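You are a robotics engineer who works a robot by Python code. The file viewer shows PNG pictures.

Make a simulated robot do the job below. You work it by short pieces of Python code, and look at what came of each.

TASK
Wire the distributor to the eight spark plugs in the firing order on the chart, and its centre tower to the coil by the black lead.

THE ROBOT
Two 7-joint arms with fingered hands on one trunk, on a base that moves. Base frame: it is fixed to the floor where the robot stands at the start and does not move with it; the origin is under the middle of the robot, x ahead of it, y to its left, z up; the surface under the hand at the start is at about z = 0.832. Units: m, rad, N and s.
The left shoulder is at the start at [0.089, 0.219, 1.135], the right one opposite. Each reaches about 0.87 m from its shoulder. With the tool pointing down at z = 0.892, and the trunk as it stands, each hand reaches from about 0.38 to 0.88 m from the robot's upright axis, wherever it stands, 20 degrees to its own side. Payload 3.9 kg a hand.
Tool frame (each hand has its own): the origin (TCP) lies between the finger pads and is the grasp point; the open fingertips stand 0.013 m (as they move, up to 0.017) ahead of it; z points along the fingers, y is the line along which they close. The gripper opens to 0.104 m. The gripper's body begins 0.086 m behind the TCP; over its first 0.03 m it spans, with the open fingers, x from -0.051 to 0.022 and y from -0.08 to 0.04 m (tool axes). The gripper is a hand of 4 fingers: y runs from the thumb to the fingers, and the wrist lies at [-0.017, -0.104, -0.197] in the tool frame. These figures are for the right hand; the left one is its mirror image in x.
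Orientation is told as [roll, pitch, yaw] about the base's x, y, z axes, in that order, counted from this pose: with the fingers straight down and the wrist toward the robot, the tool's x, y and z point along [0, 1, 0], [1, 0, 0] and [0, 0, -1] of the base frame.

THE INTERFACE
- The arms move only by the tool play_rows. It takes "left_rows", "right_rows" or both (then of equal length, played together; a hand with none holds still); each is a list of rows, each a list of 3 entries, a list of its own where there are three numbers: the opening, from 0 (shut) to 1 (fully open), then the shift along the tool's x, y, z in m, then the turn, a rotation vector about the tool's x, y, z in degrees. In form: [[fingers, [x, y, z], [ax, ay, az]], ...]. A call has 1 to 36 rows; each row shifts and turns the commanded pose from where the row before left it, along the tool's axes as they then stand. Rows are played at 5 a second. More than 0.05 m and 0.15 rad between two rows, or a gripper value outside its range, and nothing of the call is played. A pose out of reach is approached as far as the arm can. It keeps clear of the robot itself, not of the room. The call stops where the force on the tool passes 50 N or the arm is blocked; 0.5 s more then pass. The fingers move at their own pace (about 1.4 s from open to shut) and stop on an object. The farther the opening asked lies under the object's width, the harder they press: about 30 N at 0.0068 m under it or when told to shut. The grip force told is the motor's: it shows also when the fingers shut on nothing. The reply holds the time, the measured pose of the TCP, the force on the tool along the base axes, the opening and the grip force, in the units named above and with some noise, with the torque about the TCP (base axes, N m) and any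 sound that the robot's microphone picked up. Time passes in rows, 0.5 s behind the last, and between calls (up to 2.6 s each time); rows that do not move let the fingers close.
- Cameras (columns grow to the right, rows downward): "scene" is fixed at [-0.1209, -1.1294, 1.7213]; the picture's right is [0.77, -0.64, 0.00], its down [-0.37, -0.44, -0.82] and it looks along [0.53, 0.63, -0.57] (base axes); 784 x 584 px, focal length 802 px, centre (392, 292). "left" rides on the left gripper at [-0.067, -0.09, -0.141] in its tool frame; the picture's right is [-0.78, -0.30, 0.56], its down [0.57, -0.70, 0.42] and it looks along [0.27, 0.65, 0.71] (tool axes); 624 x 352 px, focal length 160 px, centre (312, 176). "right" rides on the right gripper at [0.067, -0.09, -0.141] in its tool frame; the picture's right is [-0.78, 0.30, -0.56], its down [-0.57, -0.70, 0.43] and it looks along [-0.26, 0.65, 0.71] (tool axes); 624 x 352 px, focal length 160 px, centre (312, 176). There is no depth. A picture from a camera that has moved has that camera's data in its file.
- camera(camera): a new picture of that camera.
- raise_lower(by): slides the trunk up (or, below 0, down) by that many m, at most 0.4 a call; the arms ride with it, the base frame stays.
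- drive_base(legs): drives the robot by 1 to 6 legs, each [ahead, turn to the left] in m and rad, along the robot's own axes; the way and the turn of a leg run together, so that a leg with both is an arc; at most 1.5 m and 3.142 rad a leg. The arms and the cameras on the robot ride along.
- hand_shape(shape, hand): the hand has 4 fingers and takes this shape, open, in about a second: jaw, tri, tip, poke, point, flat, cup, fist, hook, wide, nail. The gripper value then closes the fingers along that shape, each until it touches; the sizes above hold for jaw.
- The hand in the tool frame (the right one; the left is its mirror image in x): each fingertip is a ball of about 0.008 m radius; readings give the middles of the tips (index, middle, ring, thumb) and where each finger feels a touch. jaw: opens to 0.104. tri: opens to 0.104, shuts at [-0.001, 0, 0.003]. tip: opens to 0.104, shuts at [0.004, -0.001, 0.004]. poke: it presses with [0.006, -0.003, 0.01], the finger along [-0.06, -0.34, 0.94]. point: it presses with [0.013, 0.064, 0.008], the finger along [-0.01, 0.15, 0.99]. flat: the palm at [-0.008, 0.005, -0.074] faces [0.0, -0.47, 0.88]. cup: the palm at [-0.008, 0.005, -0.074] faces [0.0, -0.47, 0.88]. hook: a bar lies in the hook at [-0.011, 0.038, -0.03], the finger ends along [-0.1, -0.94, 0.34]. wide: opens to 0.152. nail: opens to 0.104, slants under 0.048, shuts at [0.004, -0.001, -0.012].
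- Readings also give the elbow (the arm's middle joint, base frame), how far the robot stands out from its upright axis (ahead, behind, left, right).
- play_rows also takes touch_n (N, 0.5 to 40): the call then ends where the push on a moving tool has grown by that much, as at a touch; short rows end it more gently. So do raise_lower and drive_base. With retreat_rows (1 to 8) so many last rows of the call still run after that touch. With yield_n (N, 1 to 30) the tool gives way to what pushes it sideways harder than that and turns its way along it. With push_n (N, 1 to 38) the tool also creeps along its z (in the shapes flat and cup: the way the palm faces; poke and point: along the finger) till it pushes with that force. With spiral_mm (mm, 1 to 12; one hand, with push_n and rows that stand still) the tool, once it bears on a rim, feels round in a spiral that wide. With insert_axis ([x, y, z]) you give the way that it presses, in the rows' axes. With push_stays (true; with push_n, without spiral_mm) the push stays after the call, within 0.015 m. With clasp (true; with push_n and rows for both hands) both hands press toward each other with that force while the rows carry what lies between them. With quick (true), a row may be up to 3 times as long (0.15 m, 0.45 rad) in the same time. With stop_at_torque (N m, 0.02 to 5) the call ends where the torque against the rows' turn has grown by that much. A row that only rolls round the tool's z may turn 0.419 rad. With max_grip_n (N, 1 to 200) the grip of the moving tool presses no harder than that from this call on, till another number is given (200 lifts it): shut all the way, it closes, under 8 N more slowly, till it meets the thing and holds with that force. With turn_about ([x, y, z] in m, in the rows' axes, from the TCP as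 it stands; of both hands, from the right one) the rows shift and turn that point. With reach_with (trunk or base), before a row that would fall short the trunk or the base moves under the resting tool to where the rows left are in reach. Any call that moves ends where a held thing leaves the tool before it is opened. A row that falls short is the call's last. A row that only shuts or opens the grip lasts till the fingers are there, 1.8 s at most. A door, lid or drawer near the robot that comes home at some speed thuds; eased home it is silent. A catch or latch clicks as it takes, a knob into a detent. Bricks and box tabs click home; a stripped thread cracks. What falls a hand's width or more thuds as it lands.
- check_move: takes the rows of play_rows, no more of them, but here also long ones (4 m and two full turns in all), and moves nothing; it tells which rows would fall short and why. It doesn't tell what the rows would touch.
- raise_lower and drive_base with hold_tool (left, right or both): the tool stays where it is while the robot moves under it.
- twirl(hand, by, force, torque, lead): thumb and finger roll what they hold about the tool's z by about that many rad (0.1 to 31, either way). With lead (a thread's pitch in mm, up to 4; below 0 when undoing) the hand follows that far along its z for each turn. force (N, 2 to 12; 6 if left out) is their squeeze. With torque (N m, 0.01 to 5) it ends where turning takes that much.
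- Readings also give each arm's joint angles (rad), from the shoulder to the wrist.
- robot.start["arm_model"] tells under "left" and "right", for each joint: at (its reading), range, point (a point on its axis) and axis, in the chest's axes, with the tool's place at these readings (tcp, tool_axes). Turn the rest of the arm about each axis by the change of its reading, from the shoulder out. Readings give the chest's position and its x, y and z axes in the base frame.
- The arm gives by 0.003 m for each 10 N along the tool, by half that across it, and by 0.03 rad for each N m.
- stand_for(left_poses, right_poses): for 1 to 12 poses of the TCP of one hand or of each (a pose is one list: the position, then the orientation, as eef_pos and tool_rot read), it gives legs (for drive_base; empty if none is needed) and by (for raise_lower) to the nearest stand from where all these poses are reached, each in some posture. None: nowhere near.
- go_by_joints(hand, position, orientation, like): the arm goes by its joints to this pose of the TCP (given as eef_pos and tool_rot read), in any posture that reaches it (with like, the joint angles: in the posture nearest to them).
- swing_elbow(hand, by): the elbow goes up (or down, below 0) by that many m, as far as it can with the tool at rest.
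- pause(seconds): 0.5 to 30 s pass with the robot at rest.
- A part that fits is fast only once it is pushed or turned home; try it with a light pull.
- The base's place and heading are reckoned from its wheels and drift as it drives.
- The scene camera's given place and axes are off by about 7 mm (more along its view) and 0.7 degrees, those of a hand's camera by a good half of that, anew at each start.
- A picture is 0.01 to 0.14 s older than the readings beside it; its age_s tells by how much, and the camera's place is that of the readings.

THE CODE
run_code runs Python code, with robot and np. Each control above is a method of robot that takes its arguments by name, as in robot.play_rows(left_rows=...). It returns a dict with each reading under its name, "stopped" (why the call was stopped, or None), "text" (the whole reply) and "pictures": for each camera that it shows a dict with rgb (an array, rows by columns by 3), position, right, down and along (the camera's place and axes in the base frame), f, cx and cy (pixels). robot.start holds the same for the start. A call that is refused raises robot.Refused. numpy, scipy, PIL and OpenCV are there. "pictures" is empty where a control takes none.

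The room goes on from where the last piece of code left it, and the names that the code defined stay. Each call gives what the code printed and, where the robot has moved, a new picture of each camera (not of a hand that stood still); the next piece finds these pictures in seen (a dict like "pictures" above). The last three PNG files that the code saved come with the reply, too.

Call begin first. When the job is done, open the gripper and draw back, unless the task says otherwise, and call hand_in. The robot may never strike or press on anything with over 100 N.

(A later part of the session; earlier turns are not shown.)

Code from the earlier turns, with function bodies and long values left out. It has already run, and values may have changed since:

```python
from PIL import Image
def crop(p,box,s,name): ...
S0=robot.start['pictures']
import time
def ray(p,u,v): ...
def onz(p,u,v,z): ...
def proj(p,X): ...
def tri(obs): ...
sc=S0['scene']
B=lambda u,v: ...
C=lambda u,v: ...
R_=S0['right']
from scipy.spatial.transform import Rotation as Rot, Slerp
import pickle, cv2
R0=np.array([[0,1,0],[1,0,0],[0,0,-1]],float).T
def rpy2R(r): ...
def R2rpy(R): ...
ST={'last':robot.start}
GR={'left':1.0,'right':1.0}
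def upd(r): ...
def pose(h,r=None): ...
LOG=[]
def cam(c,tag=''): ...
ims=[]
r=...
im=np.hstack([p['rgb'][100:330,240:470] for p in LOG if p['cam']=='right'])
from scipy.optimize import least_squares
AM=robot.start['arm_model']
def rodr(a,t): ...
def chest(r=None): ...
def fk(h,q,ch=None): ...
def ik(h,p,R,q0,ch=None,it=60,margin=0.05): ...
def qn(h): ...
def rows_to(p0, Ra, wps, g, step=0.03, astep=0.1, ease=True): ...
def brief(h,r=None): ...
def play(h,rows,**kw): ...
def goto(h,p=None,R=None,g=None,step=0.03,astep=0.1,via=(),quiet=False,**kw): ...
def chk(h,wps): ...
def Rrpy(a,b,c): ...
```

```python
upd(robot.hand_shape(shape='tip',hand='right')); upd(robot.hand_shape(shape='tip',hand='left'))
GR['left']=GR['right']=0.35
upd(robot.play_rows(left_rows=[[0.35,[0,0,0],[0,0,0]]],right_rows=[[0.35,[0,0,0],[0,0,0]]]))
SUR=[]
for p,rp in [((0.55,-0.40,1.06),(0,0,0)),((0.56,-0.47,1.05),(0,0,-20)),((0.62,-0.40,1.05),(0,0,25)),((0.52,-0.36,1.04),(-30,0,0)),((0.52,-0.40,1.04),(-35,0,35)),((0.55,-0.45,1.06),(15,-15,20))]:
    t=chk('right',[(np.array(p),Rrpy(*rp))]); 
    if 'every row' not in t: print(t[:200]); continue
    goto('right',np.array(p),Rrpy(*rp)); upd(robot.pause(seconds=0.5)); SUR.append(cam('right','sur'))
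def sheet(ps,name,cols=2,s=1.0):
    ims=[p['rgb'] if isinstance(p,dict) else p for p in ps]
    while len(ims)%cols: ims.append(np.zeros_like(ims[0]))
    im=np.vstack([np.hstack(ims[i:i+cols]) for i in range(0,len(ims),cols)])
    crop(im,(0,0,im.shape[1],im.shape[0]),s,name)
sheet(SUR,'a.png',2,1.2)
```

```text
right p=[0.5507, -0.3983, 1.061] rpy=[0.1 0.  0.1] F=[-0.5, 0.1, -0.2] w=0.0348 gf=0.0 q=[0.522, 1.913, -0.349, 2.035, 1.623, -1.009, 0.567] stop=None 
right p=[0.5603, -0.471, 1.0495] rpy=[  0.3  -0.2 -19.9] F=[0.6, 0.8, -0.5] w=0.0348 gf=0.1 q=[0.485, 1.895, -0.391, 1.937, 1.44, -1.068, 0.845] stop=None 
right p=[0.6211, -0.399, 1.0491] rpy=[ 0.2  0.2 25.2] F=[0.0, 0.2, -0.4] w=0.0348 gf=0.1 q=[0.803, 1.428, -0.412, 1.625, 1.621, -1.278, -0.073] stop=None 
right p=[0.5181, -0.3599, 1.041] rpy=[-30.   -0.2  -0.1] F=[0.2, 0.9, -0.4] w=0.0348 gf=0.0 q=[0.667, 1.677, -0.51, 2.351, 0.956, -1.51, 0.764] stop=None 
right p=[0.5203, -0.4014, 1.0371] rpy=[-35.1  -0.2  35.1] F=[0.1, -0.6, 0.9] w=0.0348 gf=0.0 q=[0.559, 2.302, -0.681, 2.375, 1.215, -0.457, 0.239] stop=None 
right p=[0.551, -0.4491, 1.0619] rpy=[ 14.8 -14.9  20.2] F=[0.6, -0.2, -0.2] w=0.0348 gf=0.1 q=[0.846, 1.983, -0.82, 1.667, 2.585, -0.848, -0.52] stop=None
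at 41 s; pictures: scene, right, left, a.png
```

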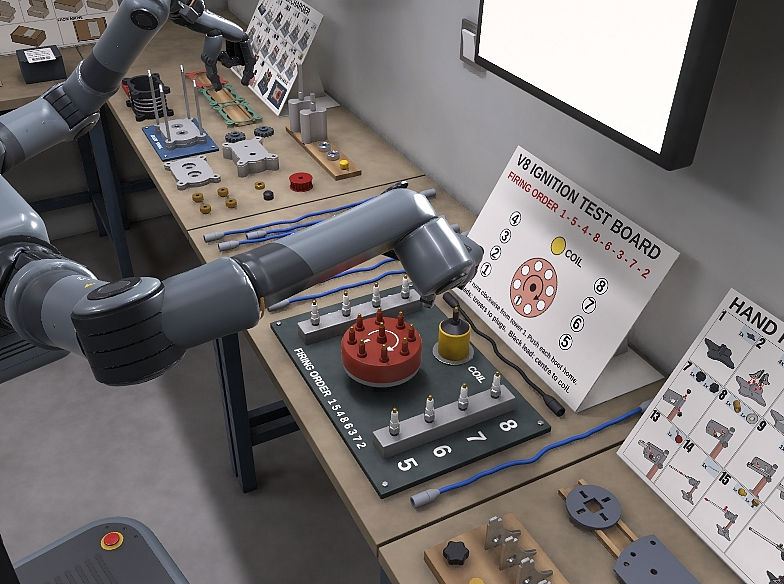

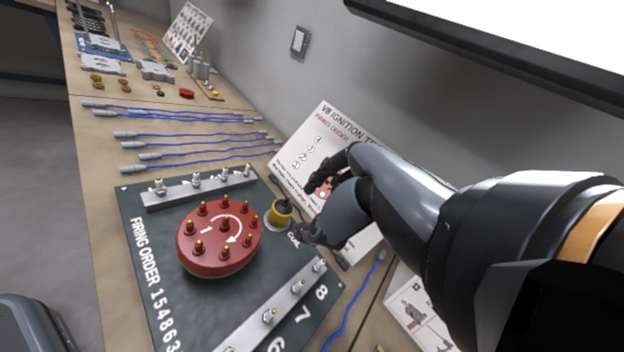

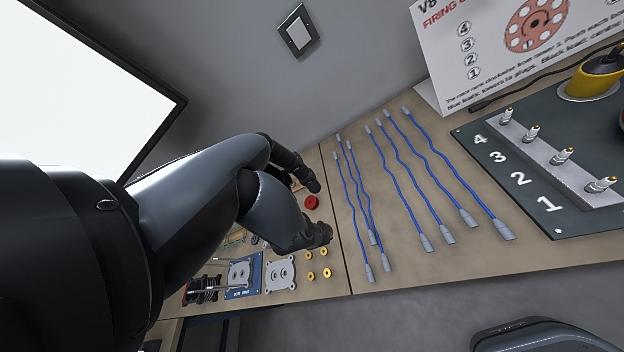

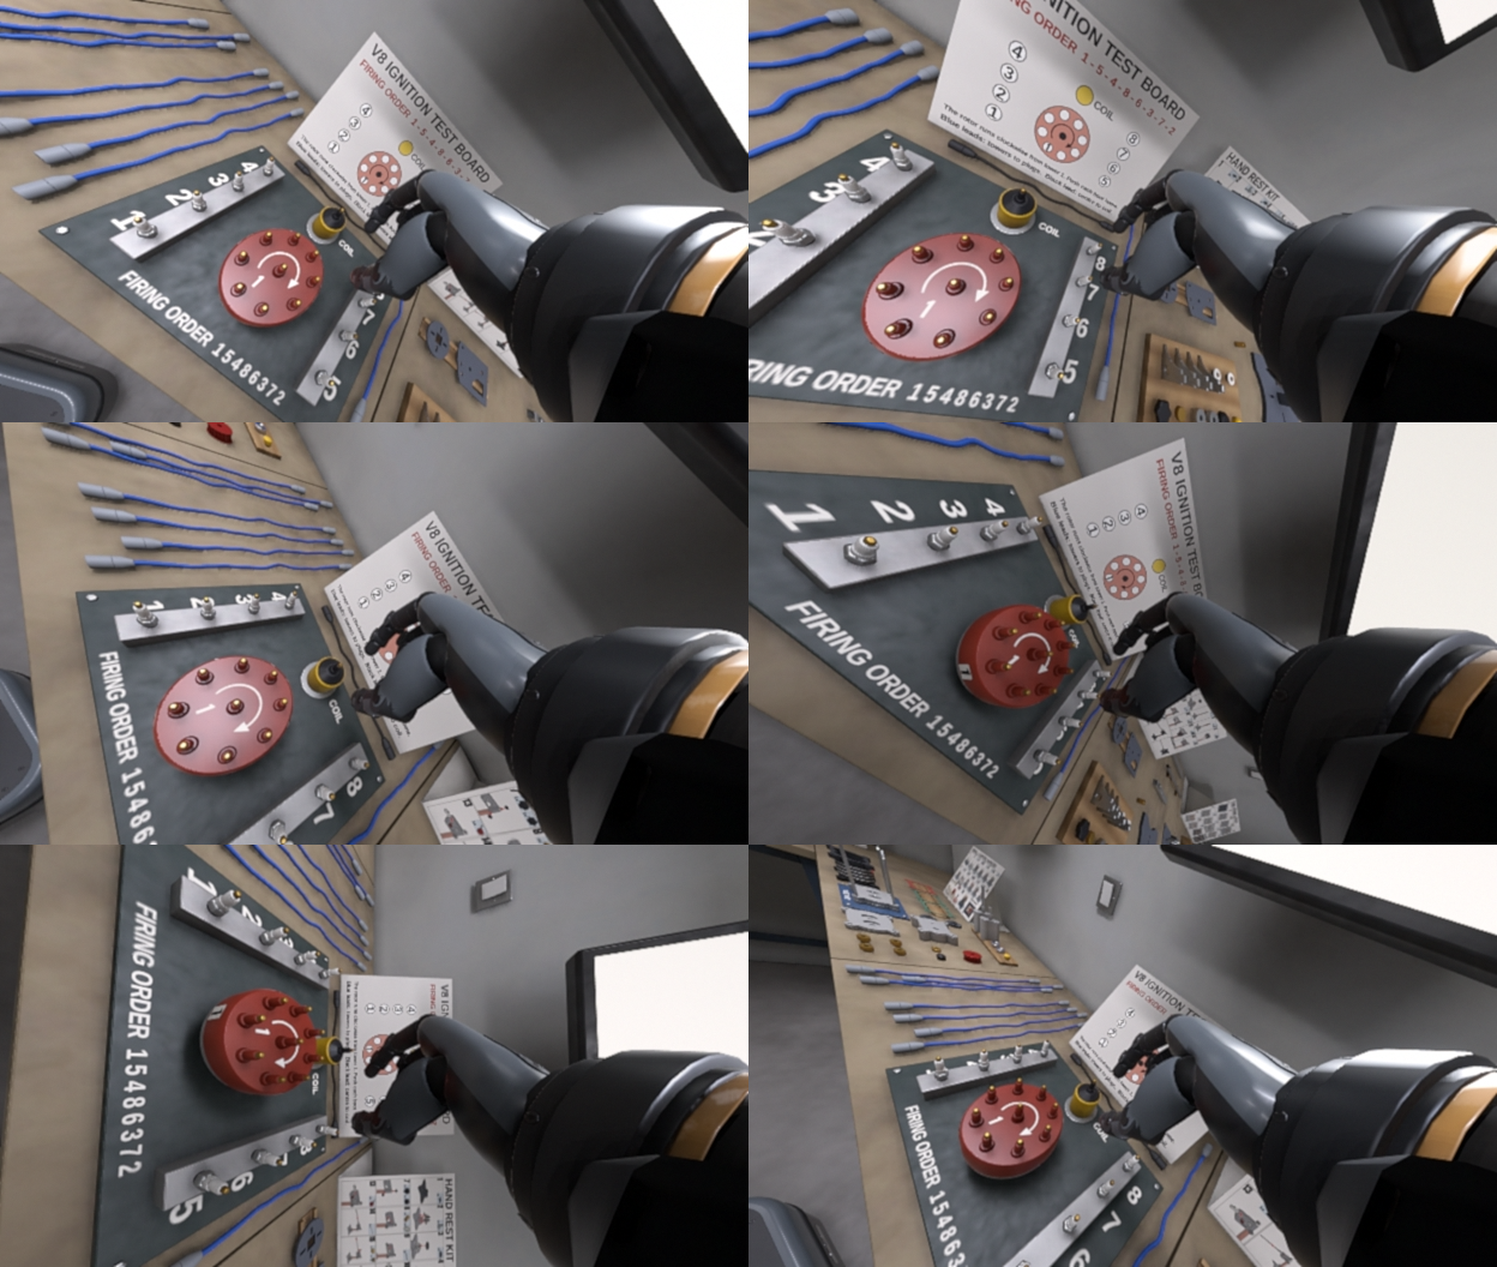

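```python
SG={'left':-1,'right':1}
DN=np.array([0,0,-1.]); UP=-DN
def hv(deg): return np.array([np.cos(np.radians(deg)),np.sin(np.radians(deg)),0])
def Rpick(h,mdeg,a):
    m=hv(mdeg); a=np.radians(a); z=np.cos(a)*DN+np.sin(a)*m; x=SG[h]*(np.cos(a)*m-np.sin(a)*DN)
    return np.c_[x,np.cross(z,x),z]
def Rins(h,udeg,a):
    u=hv(udeg); a=np.radians(a); z=np.sin(a)*DN-np.cos(a)*u; x=SG[h]*(np.cos(a)*DN+np.sin(a)*u)
    return np.c_[x,np.cross(z,x),z]
rng=np.random.default_rng(0)
def ikbest(h,p,R,ch=None,n=6,zmin=0.90):
    m=AM[h]; best=None
    for i in range(n):
        q0=m['q0'] if i==0 else rng.uniform(m['lo']*0.8,m['hi']*0.8)
        q,e,mg,pts=ik(h,p,R,q0,ch,it=40)
        sc_=(mg if e<0.002 else -e*10)
        if best is None or sc_>best[0]: best=(sc_,q,pts)
    return best
def chs(x,y,th,z=1.1224): return np.array([x,y,z]),Rot.from_euler('z',th,degrees=True).as_matrix()
t0=time.time()
for h,ch in [('left',chs(0,0,0)),('left',chs(0.05,-0.3,-13)),('right',chs(0,0,0)),('right',chs(0.1,0,-13,1.25))]:
    print(h,ch[0])
    print(' pick',[(md,round(ikbest(h,np.array([0.53,0.0,0.842]),Rpick(h,md,38),ch,4)[0],2)) for md in range(-180,180,30)])
    print(' ins',[(ud,round(ikbest(h,np.array([0.53,-0.34,0.93]),Rins(h,ud,38),ch,4)[0],2)) for ud in range(-180,180,30)])
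print(time.time()-t0)
```

```text
left [0.     0.     1.1224]
 pick [(-180, np.float64(0.46)), (-150, np.float64(0.68)), (-120, np.float64(0.58)), (-90, np.float64(0.39)), (-60, np.float64(0.41)), (-30, np.float64(0.35)), (0, np.float64(0.08)), (30, np.float64(-0.74)), (60, np.float64(-0.43)), (90, np.float64(-0.36)), (120, np.float64(-0.4)), (150, np.float64(-0.16))]
 ins [(-180, np.float64(0.39)), (-150, np.float64(0.08)), (-120, np.float64(-1.1)), (-90, np.float64(-1.97)), (-60, np.float64(-1.96)), (-30, np.float64(-2.17)), (0, np.float64(-2.15)), (30, np.float64(-1.84)), (60, np.float64(-1.15)), (90, np.float64(-0.41)), (120, np.float64(0.44)), (150, np.float64(0.57))]
left [ 0.05   -0.3     1.1224]
 pick [(-180, np.float64(0.21)), (-150, np.float64(0.7)), (-120, np.float64(0.58)), (-90, np.float64(0.29)), (-60, np.float64(0.33)), (-30, np.float64(0.05)), (0, np.float64(0.18)), (30, np.float64(0.21)), (60, np.float64(0.17)), (90, np.float64(0.16)), (120, np.float64(0.3)), (150, np.float64(0.2))]
 ins [(-180, np.float64(0.05)), (-150, np.float64(0.24)), (-120, np.float64(0.44)), (-90, np.float64(0.33)), (-60, np.float64(0.17)), (-30, np.float64(0.05)), (0, np.float64(-0.22)), (30, np.float64(-0.09)), (60, np.float64(-0.56)), (90, np.float64(0.5)), (120, np.float64(0.52)), (150, np.float64(0.11))]
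right [0.     0.     1.1224]
 pick [(-180, np.float64(0.58)), (-150, np.float64(-0.14)), (-120, np.float64(-0.4)), (-90, np.float64(-0.36)), (-60, np.float64(0.05)), (-30, np.float64(-0.74)), (0, np.float64(0.08)), (30, np.float64(0.44)), (60, np.float64(0.46)), (90, np.float64(0.43)), (120, np.float64(0.59)), (150, np.float64(0.81))]
 ins [(-180, np.float64(0.63)), (-150, np.float64(0.61)), (-120, np.float64(0.25)), (-90, np.float64(-0.18)), (-60, np.float64(-0.51)), (-30, np.float64(-1.42)), (0, np.float64(-1.01)), (30, np.float64(-0.56)), (60, np.float64(0.28)), (90, np.float64(0.45)), (120, np.float64(0.18)), (150, np.float64(0.27))]
right [0.1  0.   1.25]
 pick [(-180, np.float64(0.56)), (-150, np.float64(-0.16)), (-120, np.float64(-0.48)), (-90, np.float64(-1.32)), (-60, np.float64(-1.59)), (-30, np.float64(-0.49)), (0, np.float64(0.12)), (30, np.float64(-2.47)), (60, np.float64(0.64)), (90, np.float64(0.53)), (120, np.float64(0.65)), (150, np.float64(0.86))]
 ins [(-180, np.float64(0.42)), (-150, np.float64(0.39)), (-120, np.float64(0.19)), (-90, np.float64(-0.41)), (-60, np.float64(-0.11)), (-30, np.float64(0.09)), (0, np.float64(-0.33)), (30, np.float64(0.24)), (60, np.float64(0.29)), (90, np.float64(0.5)), (120, np.float64(0.29)), (150, np.float64(0.42))]
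10.174529552459717
at 41 s; pictures: none, as the robot has not moved
```

```python
for p,rp in [((0.2,-0.62,0.95),(0,0,-60)),((0.15,-0.65,0.95),(0,0,-70)),((0.22,-0.55,1.0),(0,0,-40)),((0.05,-0.7,0.95),(0,0,-85))]:
    q,e,mg,pts=ik('right',np.array(p),Rrpy(*rp),qn('right'))
    print(p,rp,q,round(e,4),round(mg,2),proj(sc,np.vstack([pts[[3,5]],p])).round().tolist())
    print(chk('right',[(np.array([0.45,-0.5,1.08]),Rrpy(0,0,-20)),(np.array(p)+[0,0,0.08],Rrpy(*rp)),(np.array(p),Rrpy(*rp))]).split('\n')[0])
```

```text
(0.2, -0.62, 0.95) (0, 0, -60) [ 0.9316  2.5156 -1.7639  2.4633  1.2361 -0.5857  1.2275] 0.2066 0.05 [[-31.0, 318.0], [275.0, 414.0], [321.0, 545.0]]
right hand would fall short: row 2, 3 (row 2: joint 2 at its end (1 is at the shoulder); short by 0.195 m and 0.489 rad; another posture of the arm reaches the last pose; with reach_with the robot looks for a place from which the rows are in reach)
(0.15, -0.65, 0.95) (0, 0, -70) [ 0.3064  2.5156 -1.5053  2.3929  1.3494 -0.2151  1.4134] 0.2268 0.05 [[27.0, 240.0], [255.0, 468.0], [300.0, 586.0]]
right hand would fall short: row 2, 3 (row 2: joint 2 at its end (1 is at the shoulder); short by 0.251 m and 0.646 rad; another posture of the arm reaches the last pose; with reach_with the robot looks for a place from which the rows are in reach)
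(0.22, -0.55, 1.0) (0, 0, -40) [ 1.4818  2.5156 -1.709   2.4633  1.4445 -1.0461  0.7891] 0.1754 0.05 [[-28.0, 391.0], [300.0, 311.0], [298.0, 472.0]]
right hand would fall short: row 2, 3 (row 2: joint 2 at its end (1 is at the shoulder); short by 0.159 m and 0.244 rad; another posture of the arm reaches the last pose; with reach_with the robot looks for a place from which the rows are in reach)
(0.05, -0.7, 0.95) (0, 0, -85) [-0.1766  2.5156 -1.3942  1.9459  2.8123  0.025   0.3636] 0.0872 0.05 [[94.0, 215.0], [195.0, 564.0], [246.0, 676.0]]
right hand would fall short: row 2, 3 (row 2: joint 2 at its end (1 is at the shoulder); short by 0.361 m and 0.925 rad; another posture of the arm reaches the last pose; with reach_with the robot looks for a place from which the rows are in reach)
at 41 s; pictures: scene
```

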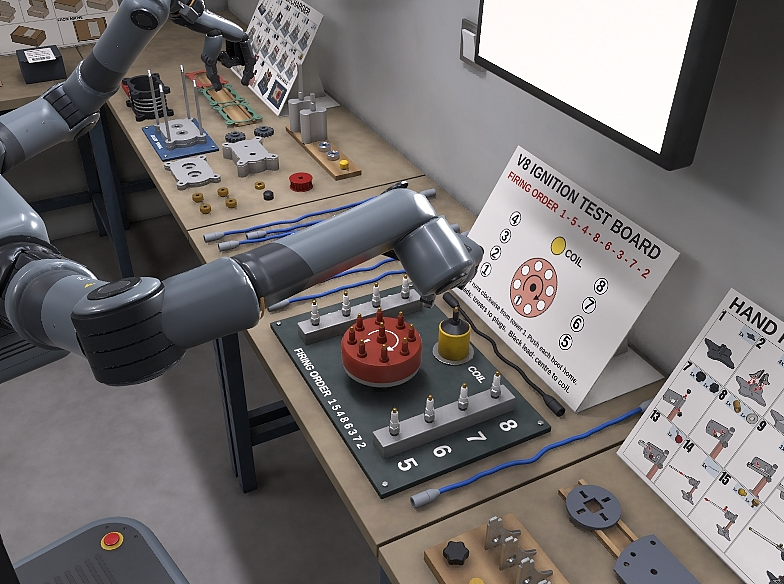

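```python
for q in [[0,0.5,0,1.6,0,0,0],[0,0,0,1.6,0,0,0],[-0.5,0.5,0,2.0,0,0,0],[0,0.8,0,2.0,0,0,0],[0,0.8,0.8,2.0,0,0,0],[0,0.8,-0.8,2.0,0,0,0],[-0.6,1.0,0,2.0,1,-0.5,0],[-0.6,1.0,0.5,2.0,1,-0.5,0],[-0.3,1.2,0.5,2.2,1,-0.5,0.5]]:
    p,R,pts,_=fk('right',np.array(q,float))
    print(q,'tcp',p,'rpy',np.degrees(R2rpy(R)).round(),'elb',pts[3],'wr',pts[5],proj(sc,np.vstack([pts[[3,5]],p])).round().tolist())
```

```text
[0, 0.5, 0, 1.6, 0, 0, 0] tcp [ 0.6616 -0.4244  0.8479] rpy [-43. -46.  34.] elb [ 0.0995 -0.362   0.8686] wr [ 0.4409 -0.4256  0.8808] [[152.0, 502.0], [377.0, 408.0], [478.0, 364.0]]
[0, 0, 0, 1.6, 0, 0, 0] tcp [ 0.6616 -0.2682  0.7852] rpy [ -0. -55.   0.] elb [ 0.0995 -0.2234  0.8333] wr [ 0.4409 -0.285   0.8135] [[113.0, 462.0], [324.0, 393.0], [416.0, 349.0]]
[-0.5, 0.5, 0, 2.0, 0, 0, 0] tcp [ 0.5072 -0.3934  0.7984] rpy [-37. -40.  32.] elb [-0.0499 -0.3553  0.8905] wr [ 0.2926 -0.4045  0.8586] [[35.0, 548.0], [289.0, 457.0], [396.0, 417.0]]
[0, 0.8, 0, 2.0, 0, 0, 0] tcp [ 0.636  -0.3368  1.0747] rpy [-78. -43.  73.] elb [ 0.0995 -0.4308  0.9209] wr [ 0.4217 -0.3914  1.0451] [[169.0, 507.0], [350.0, 316.0], [436.0, 233.0]]
[0, 0.8, 0.8, 2.0, 0, 0, 0] tcp [ 0.432  -0.6105  1.3564] rpy [-125.  -52.   76.] elb [ 0.0904 -0.4458  0.9363] wr [ 0.2707 -0.5544  1.2128] [[166.0, 510.0], [326.0, 313.0], [479.0, 166.0]]
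[0, 0.8, -0.8, 2.0, 0, 0, 0] tcp [ 0.4963 -0.0442  0.7735] rpy [-37. -35.  80.] elb [ 0.0904 -0.4159  0.9055] wr [ 0.3591 -0.2024  0.8505] [[159.0, 511.0], [254.0, 373.0], [275.0, 332.0]]
[-0.6, 1.0, 0, 2.0, 1, -0.5, 0] tcp [ 0.3989 -0.4259  0.6749] rpy [ 6. -6.  8.] elb [-0.0422 -0.4593  0.9904] wr [ 0.2828 -0.4815  0.8573] [[54.0, 546.0], [314.0, 492.0], [358.0, 512.0]]
[-0.6, 1.0, 0.5, 2.0, 1, -0.5, 0] tcp [ 0.4795 -0.5817  0.8932] rpy [ -8. -28.   1.] elb [-0.0401 -0.4669  1.0029] wr [ 0.2956 -0.5716  1.019 ] [[55.0, 542.0], [359.0, 441.0], [468.0, 448.0]]
[-0.3, 1.2, 0.5, 2.2, 1, -0.5, 0.5] tcp [ 0.5696 -0.4063  1.11  ] rpy [ 11. -46.   2.] elb [ 0.0387 -0.4979  1.0316] wr [ 0.3621 -0.4657  1.1668] [[131.0, 505.0], [345.0, 282.0], [435.0, 246.0]]
at 41 s; pictures: none, as the robot has not moved
```

```python
print(chk('right',[(np.array([0.48,-0.68,1.12]),Rrpy(0,0,-10))]).split('\n')[0])
goto('right',np.array([0.48,-0.68,1.12]),Rrpy(0,0,-10))
SUR.append(cam('scene','sur'))
n0=len(SUR)
for p,rp in [((0.58,0.05,1.06),(0,0,-10)),((0.58,-0.12,1.05),(0,0,-15)),((0.56,-0.24,1.04),(0,0,-30)),((0.58,-0.30,1.05),(0,10,-55)),((0.55,-0.28,1.04),(30,0,-40)),((0.54,-0.25,1.03),(45,0,-70)),((0.58,-0.18,1.05),(-15,-15,-30))]:
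    t=chk('left',[(np.array(p),Rrpy(*rp))]); 
    if 'every row' not in t: print(t[:200]); continue
    goto('left',np.array(p),Rrpy(*rp)); upd(robot.pause(seconds=0.5)); SUR.append(cam('left','sur'))
sheet(SUR[n0:],'a.png',2,1.2)
```

```text
every row is in reach
right p=[0.4821, -0.6791, 1.12] rpy=[ 0.2 -0.1 -9.8] F=[-0.4, -0.6, 0.3] w=0.0348 gf=0.0 q=[0.775, 1.998, -0.693, 1.285, 2.026, -1.141, -0.166] stop=None 
left p=[0.5818, 0.0503, 1.0608] rpy=[  0.2   0.2 -10. ] F=[0.9, 0.0, 0.3] w=0.035 gf=0.0 q=[1.21, 0.853, -0.791, 2.014, 1.0, -1.639, 1.051] stop=None 
left p=[0.5778, -0.1204, 1.0501] rpy=[ -0.1  -0.2 -15.1] F=[0.4, -1.0, -0.2] w=0.035 gf=0.0 q=[1.435, 0.424, -0.984, 1.686, 0.897, -1.602, 1.147] stop=None 
left p=[0.5601, -0.2399, 1.0398] rpy=[ -0.2   0.2 -30. ] F=[0.7, 0.4, 0.0] w=0.035 gf=0.0 q=[1.567, 0.152, -1.037, 1.379, 0.951, -1.421, 0.963] stop=None 
left hand would fall short: row 1 (row 1: the arm would meet the robot's body; short by 0.014 m and 0.087 rad; no clear posture reaches the last pose from here; it does with the base 0.1 m ahead and 0
left p=[0.5496, -0.2792, 1.0397] rpy=[ 30.1  -0.1 -39.9] F=[1.1, 0.5, -0.4] w=0.035 gf=0.0 q=[1.887, -0.063, -1.335, 1.121, 0.986, -1.424, 0.761] stop=None 
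left p=[0.54, -0.2507, 1.0321] rpy=[ 45.1   0.1 -70. ] F=[-0.7, -0.4, -0.3] w=0.035 gf=0.0 q=[1.789, 0.253, -1.452, 1.635, 0.754, -1.185, 0.525] stop=None 
left p=[0.58, -0.1808, 1.05] rpy=[-15. -15. -30.] F=[-0.1, -0.1, 0.4] w=0.035 gf=0.0 q=[1.367, 0.538, -1.072, 1.78, 0.841, -1.037, 1.131] stop=None
at 58 s; pictures: scene, right, left, a.png
```

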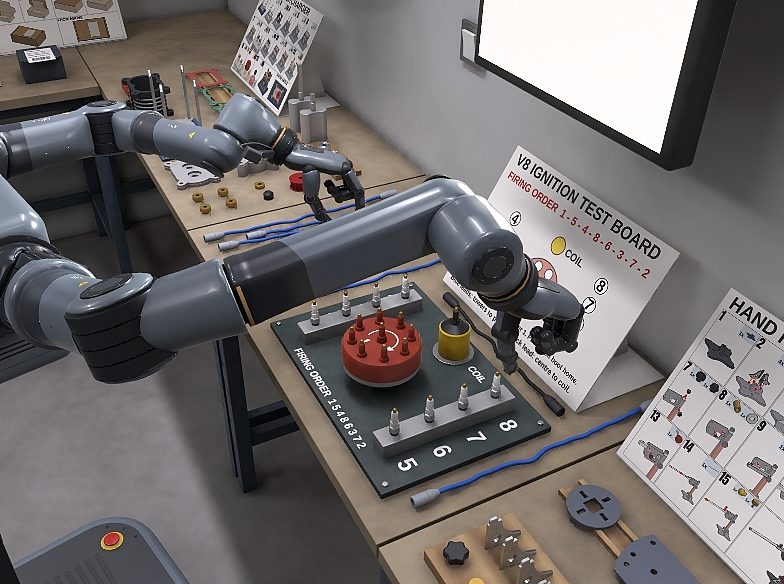

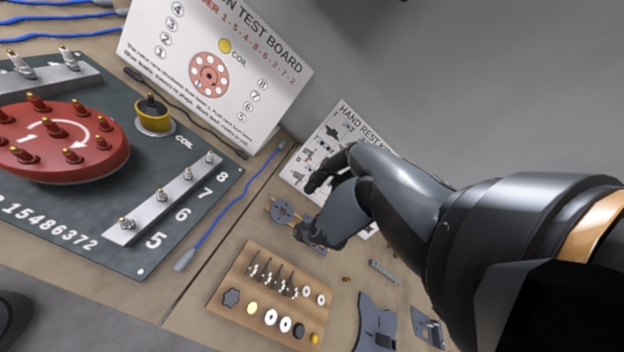

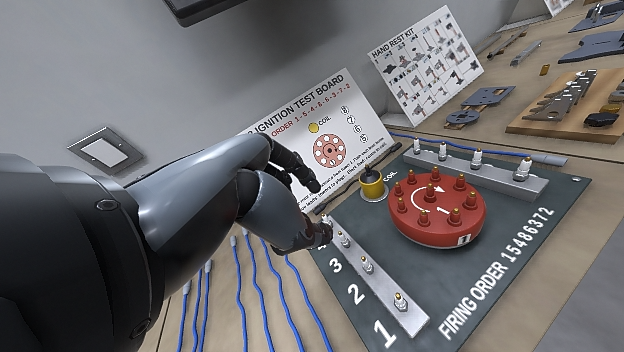

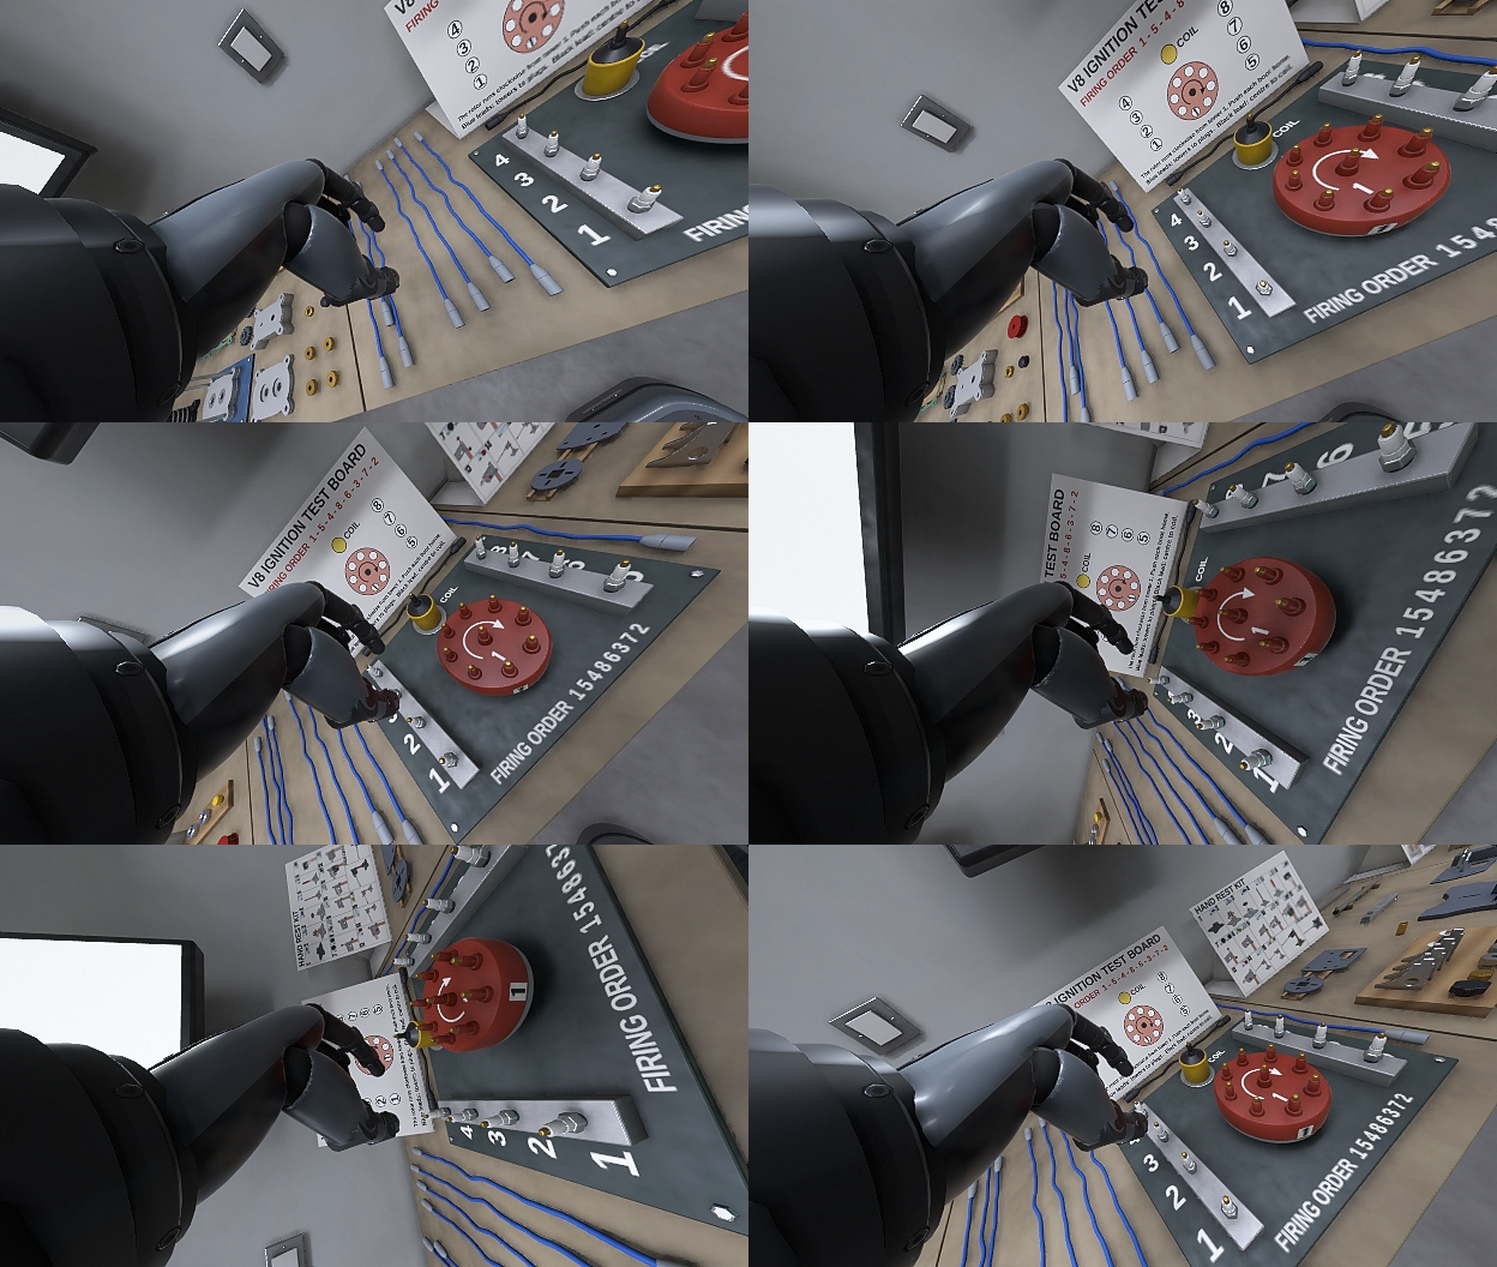

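```python
TIP0={'P1':(217,162),'P2':(343,130),'P3':(464,97),'P4':(582,62),'P5':(540,598),'P6':(680,546),'P7':(818,498),'P8':(949,454),'K':(785,195),'C':(487,256),
'T1':(367,273),'T2':(398,219),'T3':(477,197),'T4':(563,212),'T5':(606,261),'T6':(580,316),'T7':(496,343),'T8':(407,324)}
SCR0={'S1':(74,254),'S2':(604,98),'S3':(1122,652),'S4':(499,894)}
zz={'P':0.918,'K':0.938,'C':0.945,'T':0.94,'S':0.846}
X={k:onz(sc,*B(*v),zz[k[0]]) for k,v in {**TIP0,**SCR0}.items()}
from scipy import ndimage as ndi
def blobs(p,kind):
    im=p['rgb'].astype(float); r,g,b=im[...,0],im[...,1],im[...,2]
    if kind=='brass':
        s=(g-b)-0.22*(r-b)-0.12*g; s[(r<g)]=0; m=s>5
    else:
        l=im.mean(2); s=l-ndi.median_filter(l,15)-35; s[ndi.median_filter(l,15)>100]=0; m=s>0
    lab,n=ndi.label(m); out=[]
    for i,sl in enumerate(ndi.find_objects(lab)):
        mm=lab[sl]==i+1; a=mm.sum()
        if a<2 or a>160: continue
        w=np.sqrt(np.maximum(s[sl],0))*mm; yy,xx=np.mgrid[sl]
        out.append(((xx*w).sum()/w.sum()+0.5,(yy*w).sum()/w.sum()+0.5,a))
    return np.array(out).reshape(-1,3)
from PIL import ImageDraw
def overlay(p,pts,box=None,s=3,labels=None,extra=None,lines=()):
    H,W=p['rgb'].shape[:2]; box=box or (0,0,W,H); box=tuple(int(round(b)) for b in box)
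    im=Image.fromarray(p['rgb']).crop(box); im=im.resize((int(im.width*s),int(im.height*s)),Image.BICUBIC); d=ImageDraw.Draw(im)
    for i,(u,v) in enumerate(pts):
        x,y=(u-box[0])*s,(v-box[1])*s; d.line([x-4,y,x+4,y],fill=(0,255,0)); d.line([x,y-4,x,y+4],fill=(0,255,0))
        if labels: d.text((x+5,y-10),labels[i],fill=(0,255,255))
    if extra is not None:
        for u,v in extra:
            x,y=(u-box[0])*s,(v-box[1])*s; d.ellipse([x-2,y-2,x+2,y+2],outline=(255,0,255))
    for ln,col in lines:
        d.line([((u-box[0])*s,(v-box[1])*s) for u,v in ln],fill=col)
    return np.array(im)
names=list(X)
for p in SUR: p['bl']={k:blobs(p,k) for k in ('brass','screw')}
ims=[overlay(SUR[i],proj(SUR[i],np.array([X[k] for k in names])),box,3,names,np.vstack([SUR[i]['bl']['brass'][:,:2],SUR[i]['bl']['screw'][:,:2]])) for i,box in [(0,(40,100,340,350)),(6,(260,260,560,510)),(9,(300,80,600,330)),(12,(300,100,600,350))]]
sheet(ims,'a.png',2,1)
```

```text
at 58 s; pictures: a.png
```

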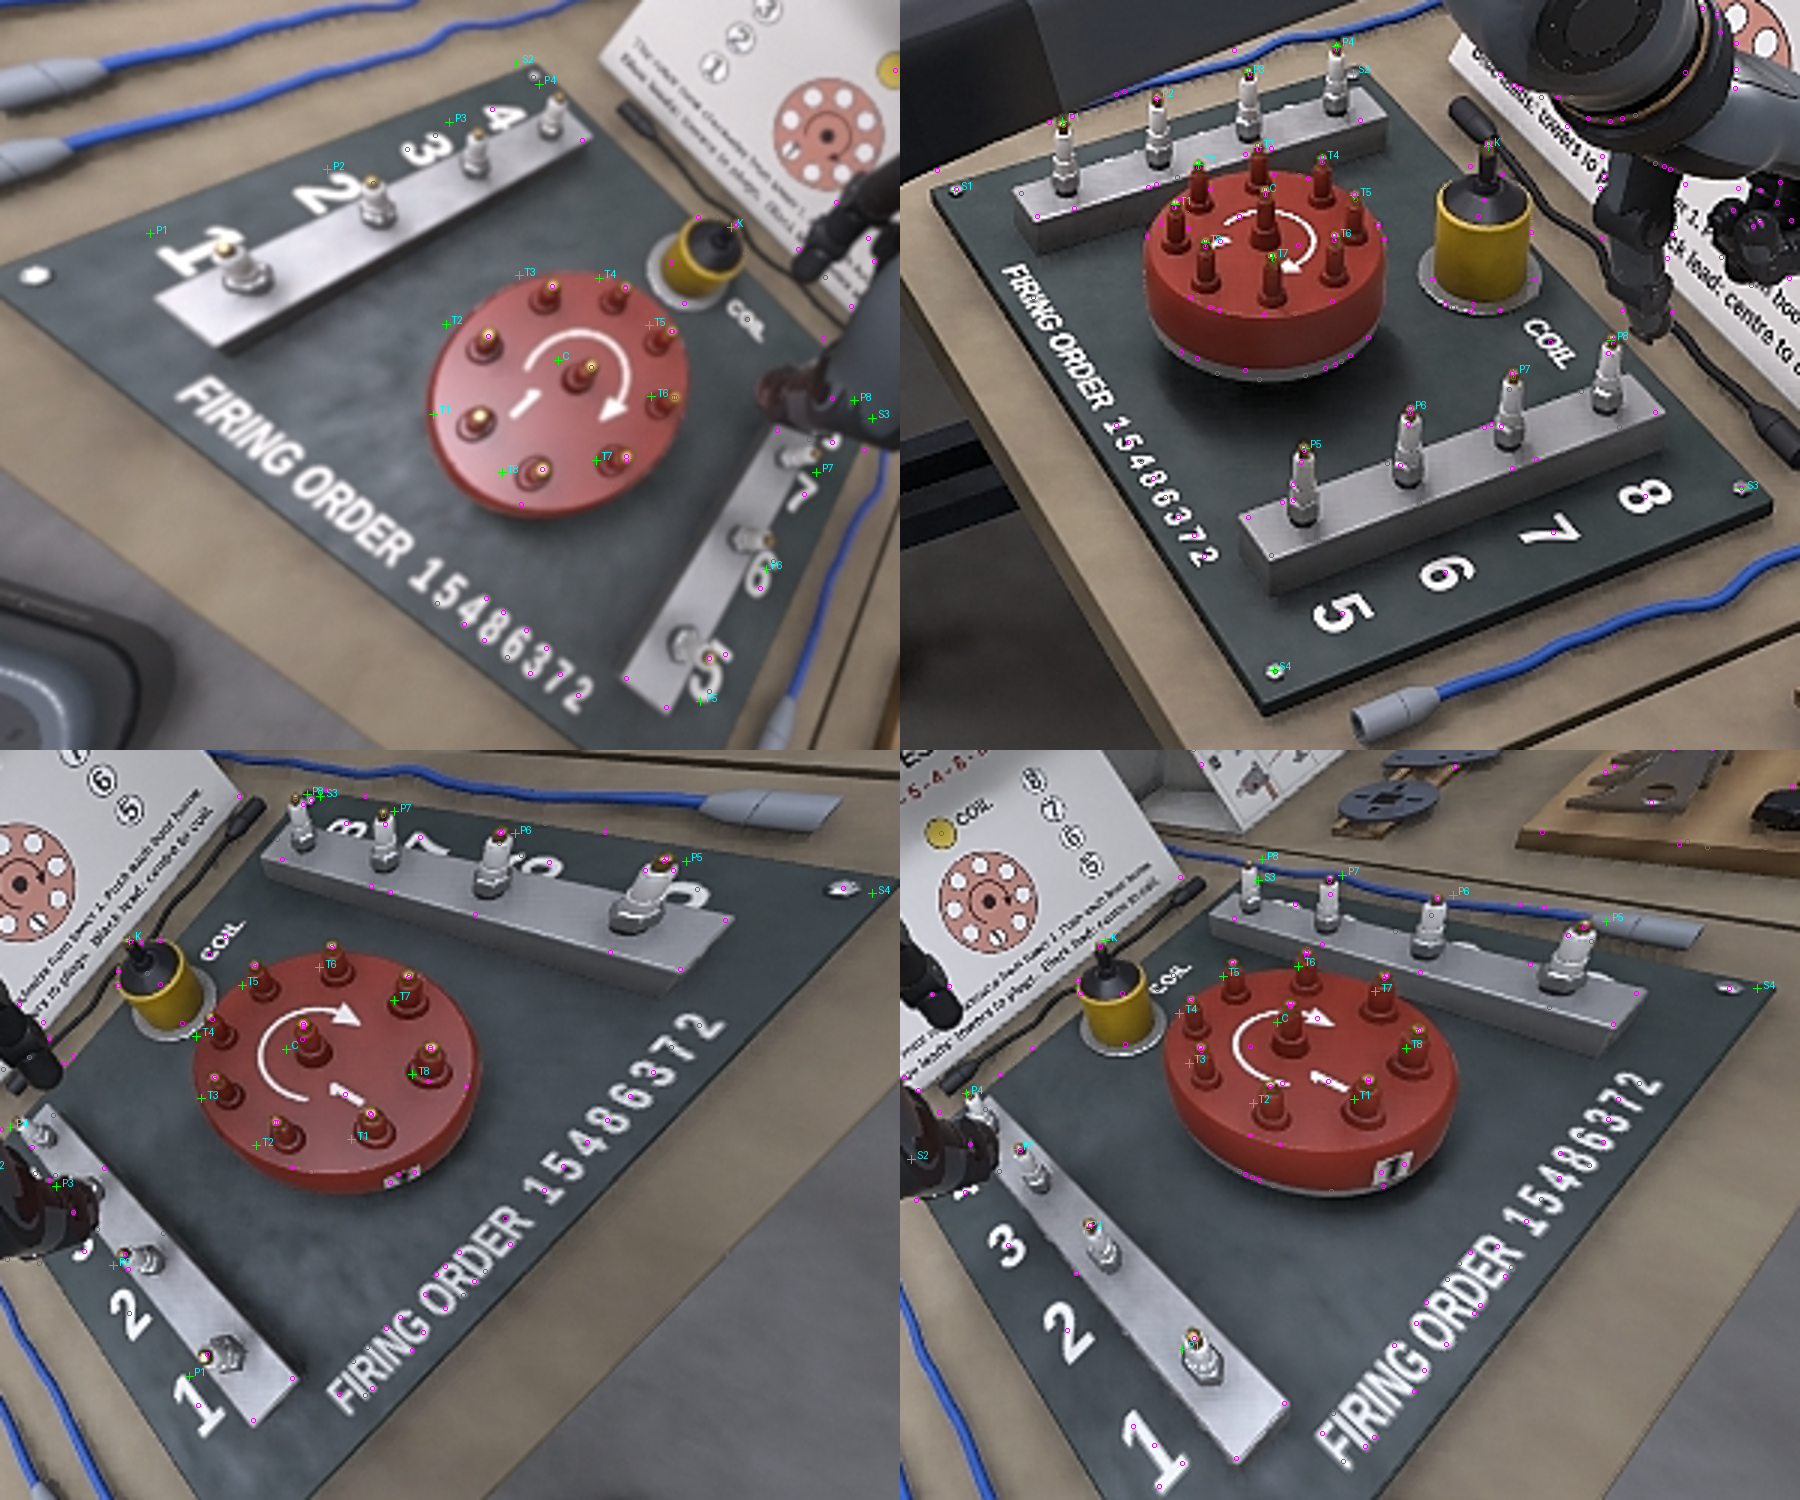

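```python
man={0:((40,100),(0,0),dict(P1=(226,249),P2=(372,183),P3=(477,135),P4=(558,97),K=(737,229),C=(591,366),T1=(480,416),T2=(489,336),T3=(552,286),T4=(626,293),T5=(671,331),T6=(674,397),T7=(626,457),T8=(542,469),P5=(709,658),P6=(770,542),S1=(35,275),S2=(534,76))),
9:((300,80),(0,750),dict(P1=(205,1357),P2=(123,1255),P5=(665,863),P6=(501,833),P7=(382,814),P8=(294,799),K=(129,941),C=(303,1025),T1=(370,1114),T2=(276,1123),T3=(214,1080),T4=(210,1015),T5=(254,967),T6=(332,947),T7=(408,976),T8=(431,1048),S4=(843,888))),
12:((300,100),(900,750),dict(P1=(1193,1336),P2=(1089,1224),P3=(1019,1148),P4=(970,1097),P5=(1584,927),P6=(1438,899),P7=(1330,880),P8=(1249,866),K=(1101,943),C=(1290,1004),T1=(1369,1080),T2=(1271,1086),T3=(1200,1047),T4=(1190,1000),T5=(1233,962),T6=(1306,953),T7=(1385,976),T8=(1418,1030),S4=(1729,988)))}
OBS=[(6,k,*B(*v)) for k,v in {**TIP0,**SCR0}.items()]
for i,(b,o,d) in man.items():
    OBS+=[(i,k,b[0]+(u-o[0])/3,b[1]+(v-o[1])/3) for k,(u,v) in d.items()]
CAL={c:np.zeros(8) for c in ('scene','left','right')}  # dpos(cam axes), drot, df, k1
def fix(p,cal=None):
    c=(cal or CAL)[p['cam']]; Rc=np.c_[p['right'],p['down'],p['along']]
    U,_,Vt=np.linalg.svd(Rc); Rc=U@Vt
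    R2=Rc@Rot.from_rotvec(c[3:6]).as_matrix()
    return dict(p,position=p['position']+Rc@c[:3],right=R2[:,0],down=R2[:,1],along=R2[:,2],f=p['f']*(1+c[6]),k1=c[7])
def proj(p,X):
    X=np.array(X,float)-p['position']; w=X@p['along']; x=(X@p['right'])/w; y=(X@p['down'])/w
    k=1+p.get('k1',0)*(x*x+y*y)
    return np.stack([p['cx']+p['f']*x*k,p['cy']+p['f']*y*k],-1)
def ray(p,u,v):
    xd=(u-p['cx'])/p['f']; yd=(v-p['cy'])/p['f']; x,y=xd,yd
    for _ in range(8):
        k=1+p.get('k1',0)*(x*x+y*y); x,y=xd/k,yd/k
    d=p['along']+x*p['right']+y*p['down']
    return np.array(p['position']),d/np.linalg.norm(d)
def BA(OBS,intr=1e-4):
    global X,CAL
    cs=list(CAL); by={}
    for i,k,u,v in OBS: by.setdefault(i,[]).append((names.index(k),u,v))
    by={i:np.array(v) for i,v in by.items()}
    def un(x): return {c:x[8*j:8*j+8] for j,c in enumerate(cs)},x[24:].reshape(-1,3)
    def res(x,pr=True):
        cal,P=un(x); out=[]
        for i,a in by.items(): out.append(((proj(fix(SUR[i],cal),P[a[:,0].astype(int)])-a[:,1:])/0.5).ravel())
        if pr:
            for c in cs: out.append(cal[c]/np.r_[[0.007 if c=='scene' else 0.004]*3,[0.012 if c=='scene' else 0.007]*3,intr,intr])
        return np.concatenate(out)
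    x0=np.r_[np.concatenate([CAL[c] for c in cs]),np.array([X[k] for k in names]).ravel()]
    s=least_squares(res,x0,loss='soft_l1',x_scale=0.01)
    CAL,P=un(s.x); X={k:P[j] for j,k in enumerate(names)}
    r=res(s.x,False)*0.5; print('n',len(r)//2,'rms',np.sqrt((r**2).mean()),'med',np.median(np.abs(r)))
    for c in cs: print(c,CAL[c])
def match(tol):
    O=[]
    for i,p in enumerate(SUR):
        f=fix(p)
        for k in names:
            if (X[k]-f['position'])@f['along']<0.03: continue
            uv=proj(f,X[k]); b=p['bl']['screw' if k[0]=='S' else 'brass']
            d=np.linalg.norm(b[:,:2]-uv,axis=1); j=d.argmin()
            if d[j]<tol: O.append((i,k,b[j,0],b[j,1]))
    return O
BA(OBS); 
for tol in (4,2.5,2): O=match(tol); BA(O)
print('free intrinsics'); BA(O,0.03); O=match(2); BA(O,0.03)
for k in names: print(k,X[k],sum(o[1]==k for o in O))
```

```text
n 76 rms 0.26378885193569357 med 0.12934446198312344
scene [ 0.0039 -0.0024 -0.0081 -0.0075  0.0029 -0.0098 -0.     -0.    ]
left [-0.0005  0.0007  0.0036 -0.0007  0.0048  0.0024 -0.      0.    ]
right [ 0.0027  0.0003 -0.0129  0.0002 -0.0033 -0.001  -0.     -0.    ]
n 188 rms 0.4425823353038466 med 0.2620453738997668
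scene [ 0.0054 -0.0053 -0.0057 -0.0083  0.0041 -0.0065 -0.      0.    ]
left [-0.0022 -0.0016  0.0054  0.0003  0.0005  0.0085  0.     -0.    ]
right [ 0.0037 -0.0015 -0.0102  0.0004 -0.0038  0.0017  0.     -0.    ]
n 192 rms 0.4616681944178075 med 0.2750870776743284
scene [ 0.0037 -0.0024 -0.005  -0.0061  0.0051 -0.0087 -0.      0.    ]
left [-0.0021 -0.0017  0.0051 -0.0004 -0.0001  0.0088  0.     -0.    ]
right [ 0.0039 -0.0015 -0.0104  0.0007 -0.0046  0.0017  0.     -0.    ]
n 190 rms 0.41953792699107995 med 0.2719301594446506
scene [ 0.0022 -0.0005 -0.0058 -0.0047  0.0062 -0.0103 -0.      0.    ]
left [-0.0021 -0.0019  0.0049 -0.0007 -0.0002  0.0091  0.     -0.    ]
right [ 0.0042 -0.0013 -0.0106  0.001  -0.0052  0.0019  0.     -0.    ]
free intrinsics
n 190 rms 0.4052514088248553 med 0.24942903680064887
scene [ 0.0014 -0.0024  0.001  -0.006   0.0071 -0.0101 -0.0072  0.0023]
left [-0.0022 -0.0021  0.0048 -0.0014  0.0002  0.0089  0.0027 -0.0004]
right [ 0.0033 -0.0012 -0.0106  0.0017 -0.002   0.0019  0.0031 -0.0031]
n 190 rms 0.40525140833806533 med 0.24942903730465105
scene [ 0.0014 -0.0024  0.001  -0.006   0.0071 -0.0101 -0.0072  0.0023]
left [-0.0022 -0.0021  0.0048 -0.0014  0.0002  0.0089  0.0027 -0.0004]
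right [ 0.0033 -0.0012 -0.0106  0.0017 -0.002   0.0019  0.0031 -0.0031]
P1 [ 0.5094 -0.1868  0.9072] 11
P2 [ 0.5683 -0.1998  0.9071] 12
P3 [ 0.6279 -0.2129  0.9064] 7
P4 [ 0.687  -0.2261  0.9066] 6
P5 [ 0.4445 -0.4815  0.9061] 9
P6 [ 0.5034 -0.4941  0.9057] 9
P7 [ 0.5624 -0.5073  0.9061] 8
P8 [ 0.6213 -0.5204  0.9059] 4
K [ 0.6687 -0.3767  0.9256] 10
C [ 0.5308 -0.3465  0.9427] 10
T1 [ 0.4911 -0.319   0.9365] 9
T2 [ 0.5224 -0.2988  0.9369] 10
T3 [ 0.5587 -0.3068  0.9365] 11
T4 [ 0.5787 -0.338   0.9363] 9
T5 [ 0.5705 -0.3741  0.9364] 9
T6 [ 0.5393 -0.3939  0.9363] 11
T7 [ 0.5029 -0.386   0.9367] 12
T8 [ 0.4831 -0.3548  0.9367] 10
S1 [ 0.4769 -0.1158  0.8353] 8
S2 [ 0.7463 -0.1749  0.8332] 7
S3 [ 0.9091 -0.4136  0.5407] 2
S4 [ 0.3853 -0.5311  0.8337] 6
at 58 s; pictures: none, as the robot has not moved
```

```python
def model(b):
    cx,cy,th,rr,ph,zT,zC,zP,zK,kx,px0,dp,py,zS,sx0,sx1,sy=b
    ex,ey=hv(np.degrees(th)),hv(np.degrees(th)+90); c=np.array([cx,cy,0]); M={}
    for i in range(4):
        M[f'P{i+1}']=c+ex*(px0+dp*i)+ey*py+UP*zP; M[f'P{i+5}']=c+ex*(px0+dp*i)-ey*py+UP*zP
    for i in range(8): M[f'T{i+1}']=c+rr*hv(np.degrees(th+ph)+135-45*i)+UP*zT
    M['C']=c+UP*zC; M['K']=c+ex*kx+UP*zK
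    M['S1']=c+ex*sx0+ey*sy+UP*zS; M['S2']=c+ex*sx1+ey*sy+UP*zS; M['S3']=c+ex*sx1-ey*sy+UP*zS; M['S4']=c+ex*sx0-ey*sy+UP*zS
    return M
bp=np.array([0.5308,-0.3465,np.radians(-12.5),0.048,0.38,0.9365,0.9427,0.906,0.9256,0.141,-0.055,0.06,0.15,0.834,-0.102,0.173,0.213])
def BA2(O):
    global X,CAL,bp
    cs=list(CAL); by={}
    for i,k,u,v in O: by.setdefault(i,[]).append((k,u,v))
    def res(x,pr=True):
        cal={c:np.r_[x[6*j:6*j+6],0,0] for j,c in enumerate(cs)}; M=model(x[18:]); out=[]
        for i,a in by.items(): out.append(((proj(fix(SUR[i],cal),np.array([M[o[0]] for o in a]))-np.array([o[1:] for o in a]))/0.5).ravel())
        if pr:
            for c in cs: out.append(cal[c][:6]/np.r_[np.array([1,1,2])*(0.006 if c=='scene' else 0.003),[0.012 if c=='scene' else 0.007]*3])
        return np.concatenate(out)
    s=least_squares(res,np.r_[np.concatenate([CAL[c][:6] for c in cs]),bp],loss='soft_l1',x_scale=0.01)
    CAL={c:np.r_[s.x[6*j:6*j+6],0,0] for j,c in enumerate(cs)}; bp=s.x[18:]; X=model(bp)
    r=res(s.x,False)*0.5; print('n',len(r)//2,'rms',np.sqrt((r**2).mean()),'med',np.median(np.abs(r)))
    for c in cs: print(c,CAL[c])
    print(bp,np.degrees(bp[[2,4]]))
O=[o for o in O if o[1]!='S3']; BA2(O); O=match(2); BA2(O)
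for k in names: print(k,X[k])
# top-down rectified views
def ortho(p,c,size,z,res=0.0005,th=-12.5):
    f=fix(p); n=(int(size[0]/res),int(size[1]/res))
    vv,uu=np.mgrid[0:n[0],0:n[1]]
    P=np.array([c[0],c[1],z])+((n[0]/2-vv-0.5)*res)[...,None]*hv(th)+((n[1]/2-uu-0.5)*res)[...,None]*hv(th+90)
    uv=proj(f,P)-0.5; uv[((P-f['position'])@f['along'])<0.01]=-10
    return cv2.remap(p['rgb'],uv[...,0].astype(np.float32),uv[...,1].astype(np.float32),cv2.INTER_CUBIC)
p0=dict(S0['scene'],cam='scene')
sheet([ortho(p,(0.53,0.0),(0.16,0.2),0.835,0.0004) for p in (p0,SUR[7],SUR[8],SUR[2],SUR[9],SUR[0])],'a.png',3)
```

```text
n 188 rms 0.459152936685358 med 0.28418063214152767
scene [ 0.0008 -0.0053 -0.0075 -0.0082  0.0074 -0.0115  0.      0.    ]
left [-0.0023 -0.0009  0.0056  0.002   0.0011  0.0067  0.      0.    ]
right [ 0.0038 -0.0024 -0.0104 -0.0017 -0.0036 -0.0005  0.      0.    ]
[ 0.5308 -0.3462 -0.2181  0.0484  0.3923  0.9367  0.9428  0.9065  0.9263  0.1408 -0.0551  0.0604  0.1507  0.8345 -0.102   0.1722  0.2128] [-12.494   22.4767]
n 194 rms 0.4407177909081274 med 0.2879471382974117
scene [ 0.0011 -0.0057 -0.0075 -0.0086  0.0072 -0.01    0.      0.    ]
left [-0.0023 -0.0009  0.0056  0.0024  0.0011  0.0068  0.      0.    ]
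right [ 0.0034 -0.0024 -0.0105 -0.0019 -0.0022 -0.0005  0.      0.    ]
[ 0.5308 -0.3463 -0.2187  0.0484  0.3925  0.9367  0.9428  0.9064  0.9263  0.1408 -0.0551  0.0604  0.1507  0.8343 -0.1021  0.1722  0.2128] [-12.5285  22.4861]
P1 [ 0.5097 -0.1872  0.9064]
P2 [ 0.5687 -0.2003  0.9064]
P3 [ 0.6277 -0.2134  0.9064]
P4 [ 0.6867 -0.2265  0.9064]
P5 [ 0.4443 -0.4815  0.9064]
P6 [ 0.5033 -0.4946  0.9064]
P7 [ 0.5623 -0.5077  0.9064]
P8 [ 0.6213 -0.5208  0.9064]
K [ 0.6683 -0.3768  0.9263]
C [ 0.5308 -0.3463  0.9428]
T1 [ 0.4912 -0.3185  0.9367]
T2 [ 0.5225 -0.2986  0.9367]
T3 [ 0.5586 -0.3067  0.9367]
T4 [ 0.5785 -0.3379  0.9367]
T5 [ 0.5704 -0.374   0.9367]
T6 [ 0.5392 -0.3939  0.9367]
T7 [ 0.503  -0.3859  0.9367]
T8 [ 0.4832 -0.3546  0.9367]
S1 [ 0.4773 -0.1164  0.8343]
S2 [ 0.7451 -0.1759  0.8343]
S3 [ 0.6528 -0.5914  0.8343]
S4 [ 0.385  -0.5319  0.8343]
at 58 s; pictures: a.png
```

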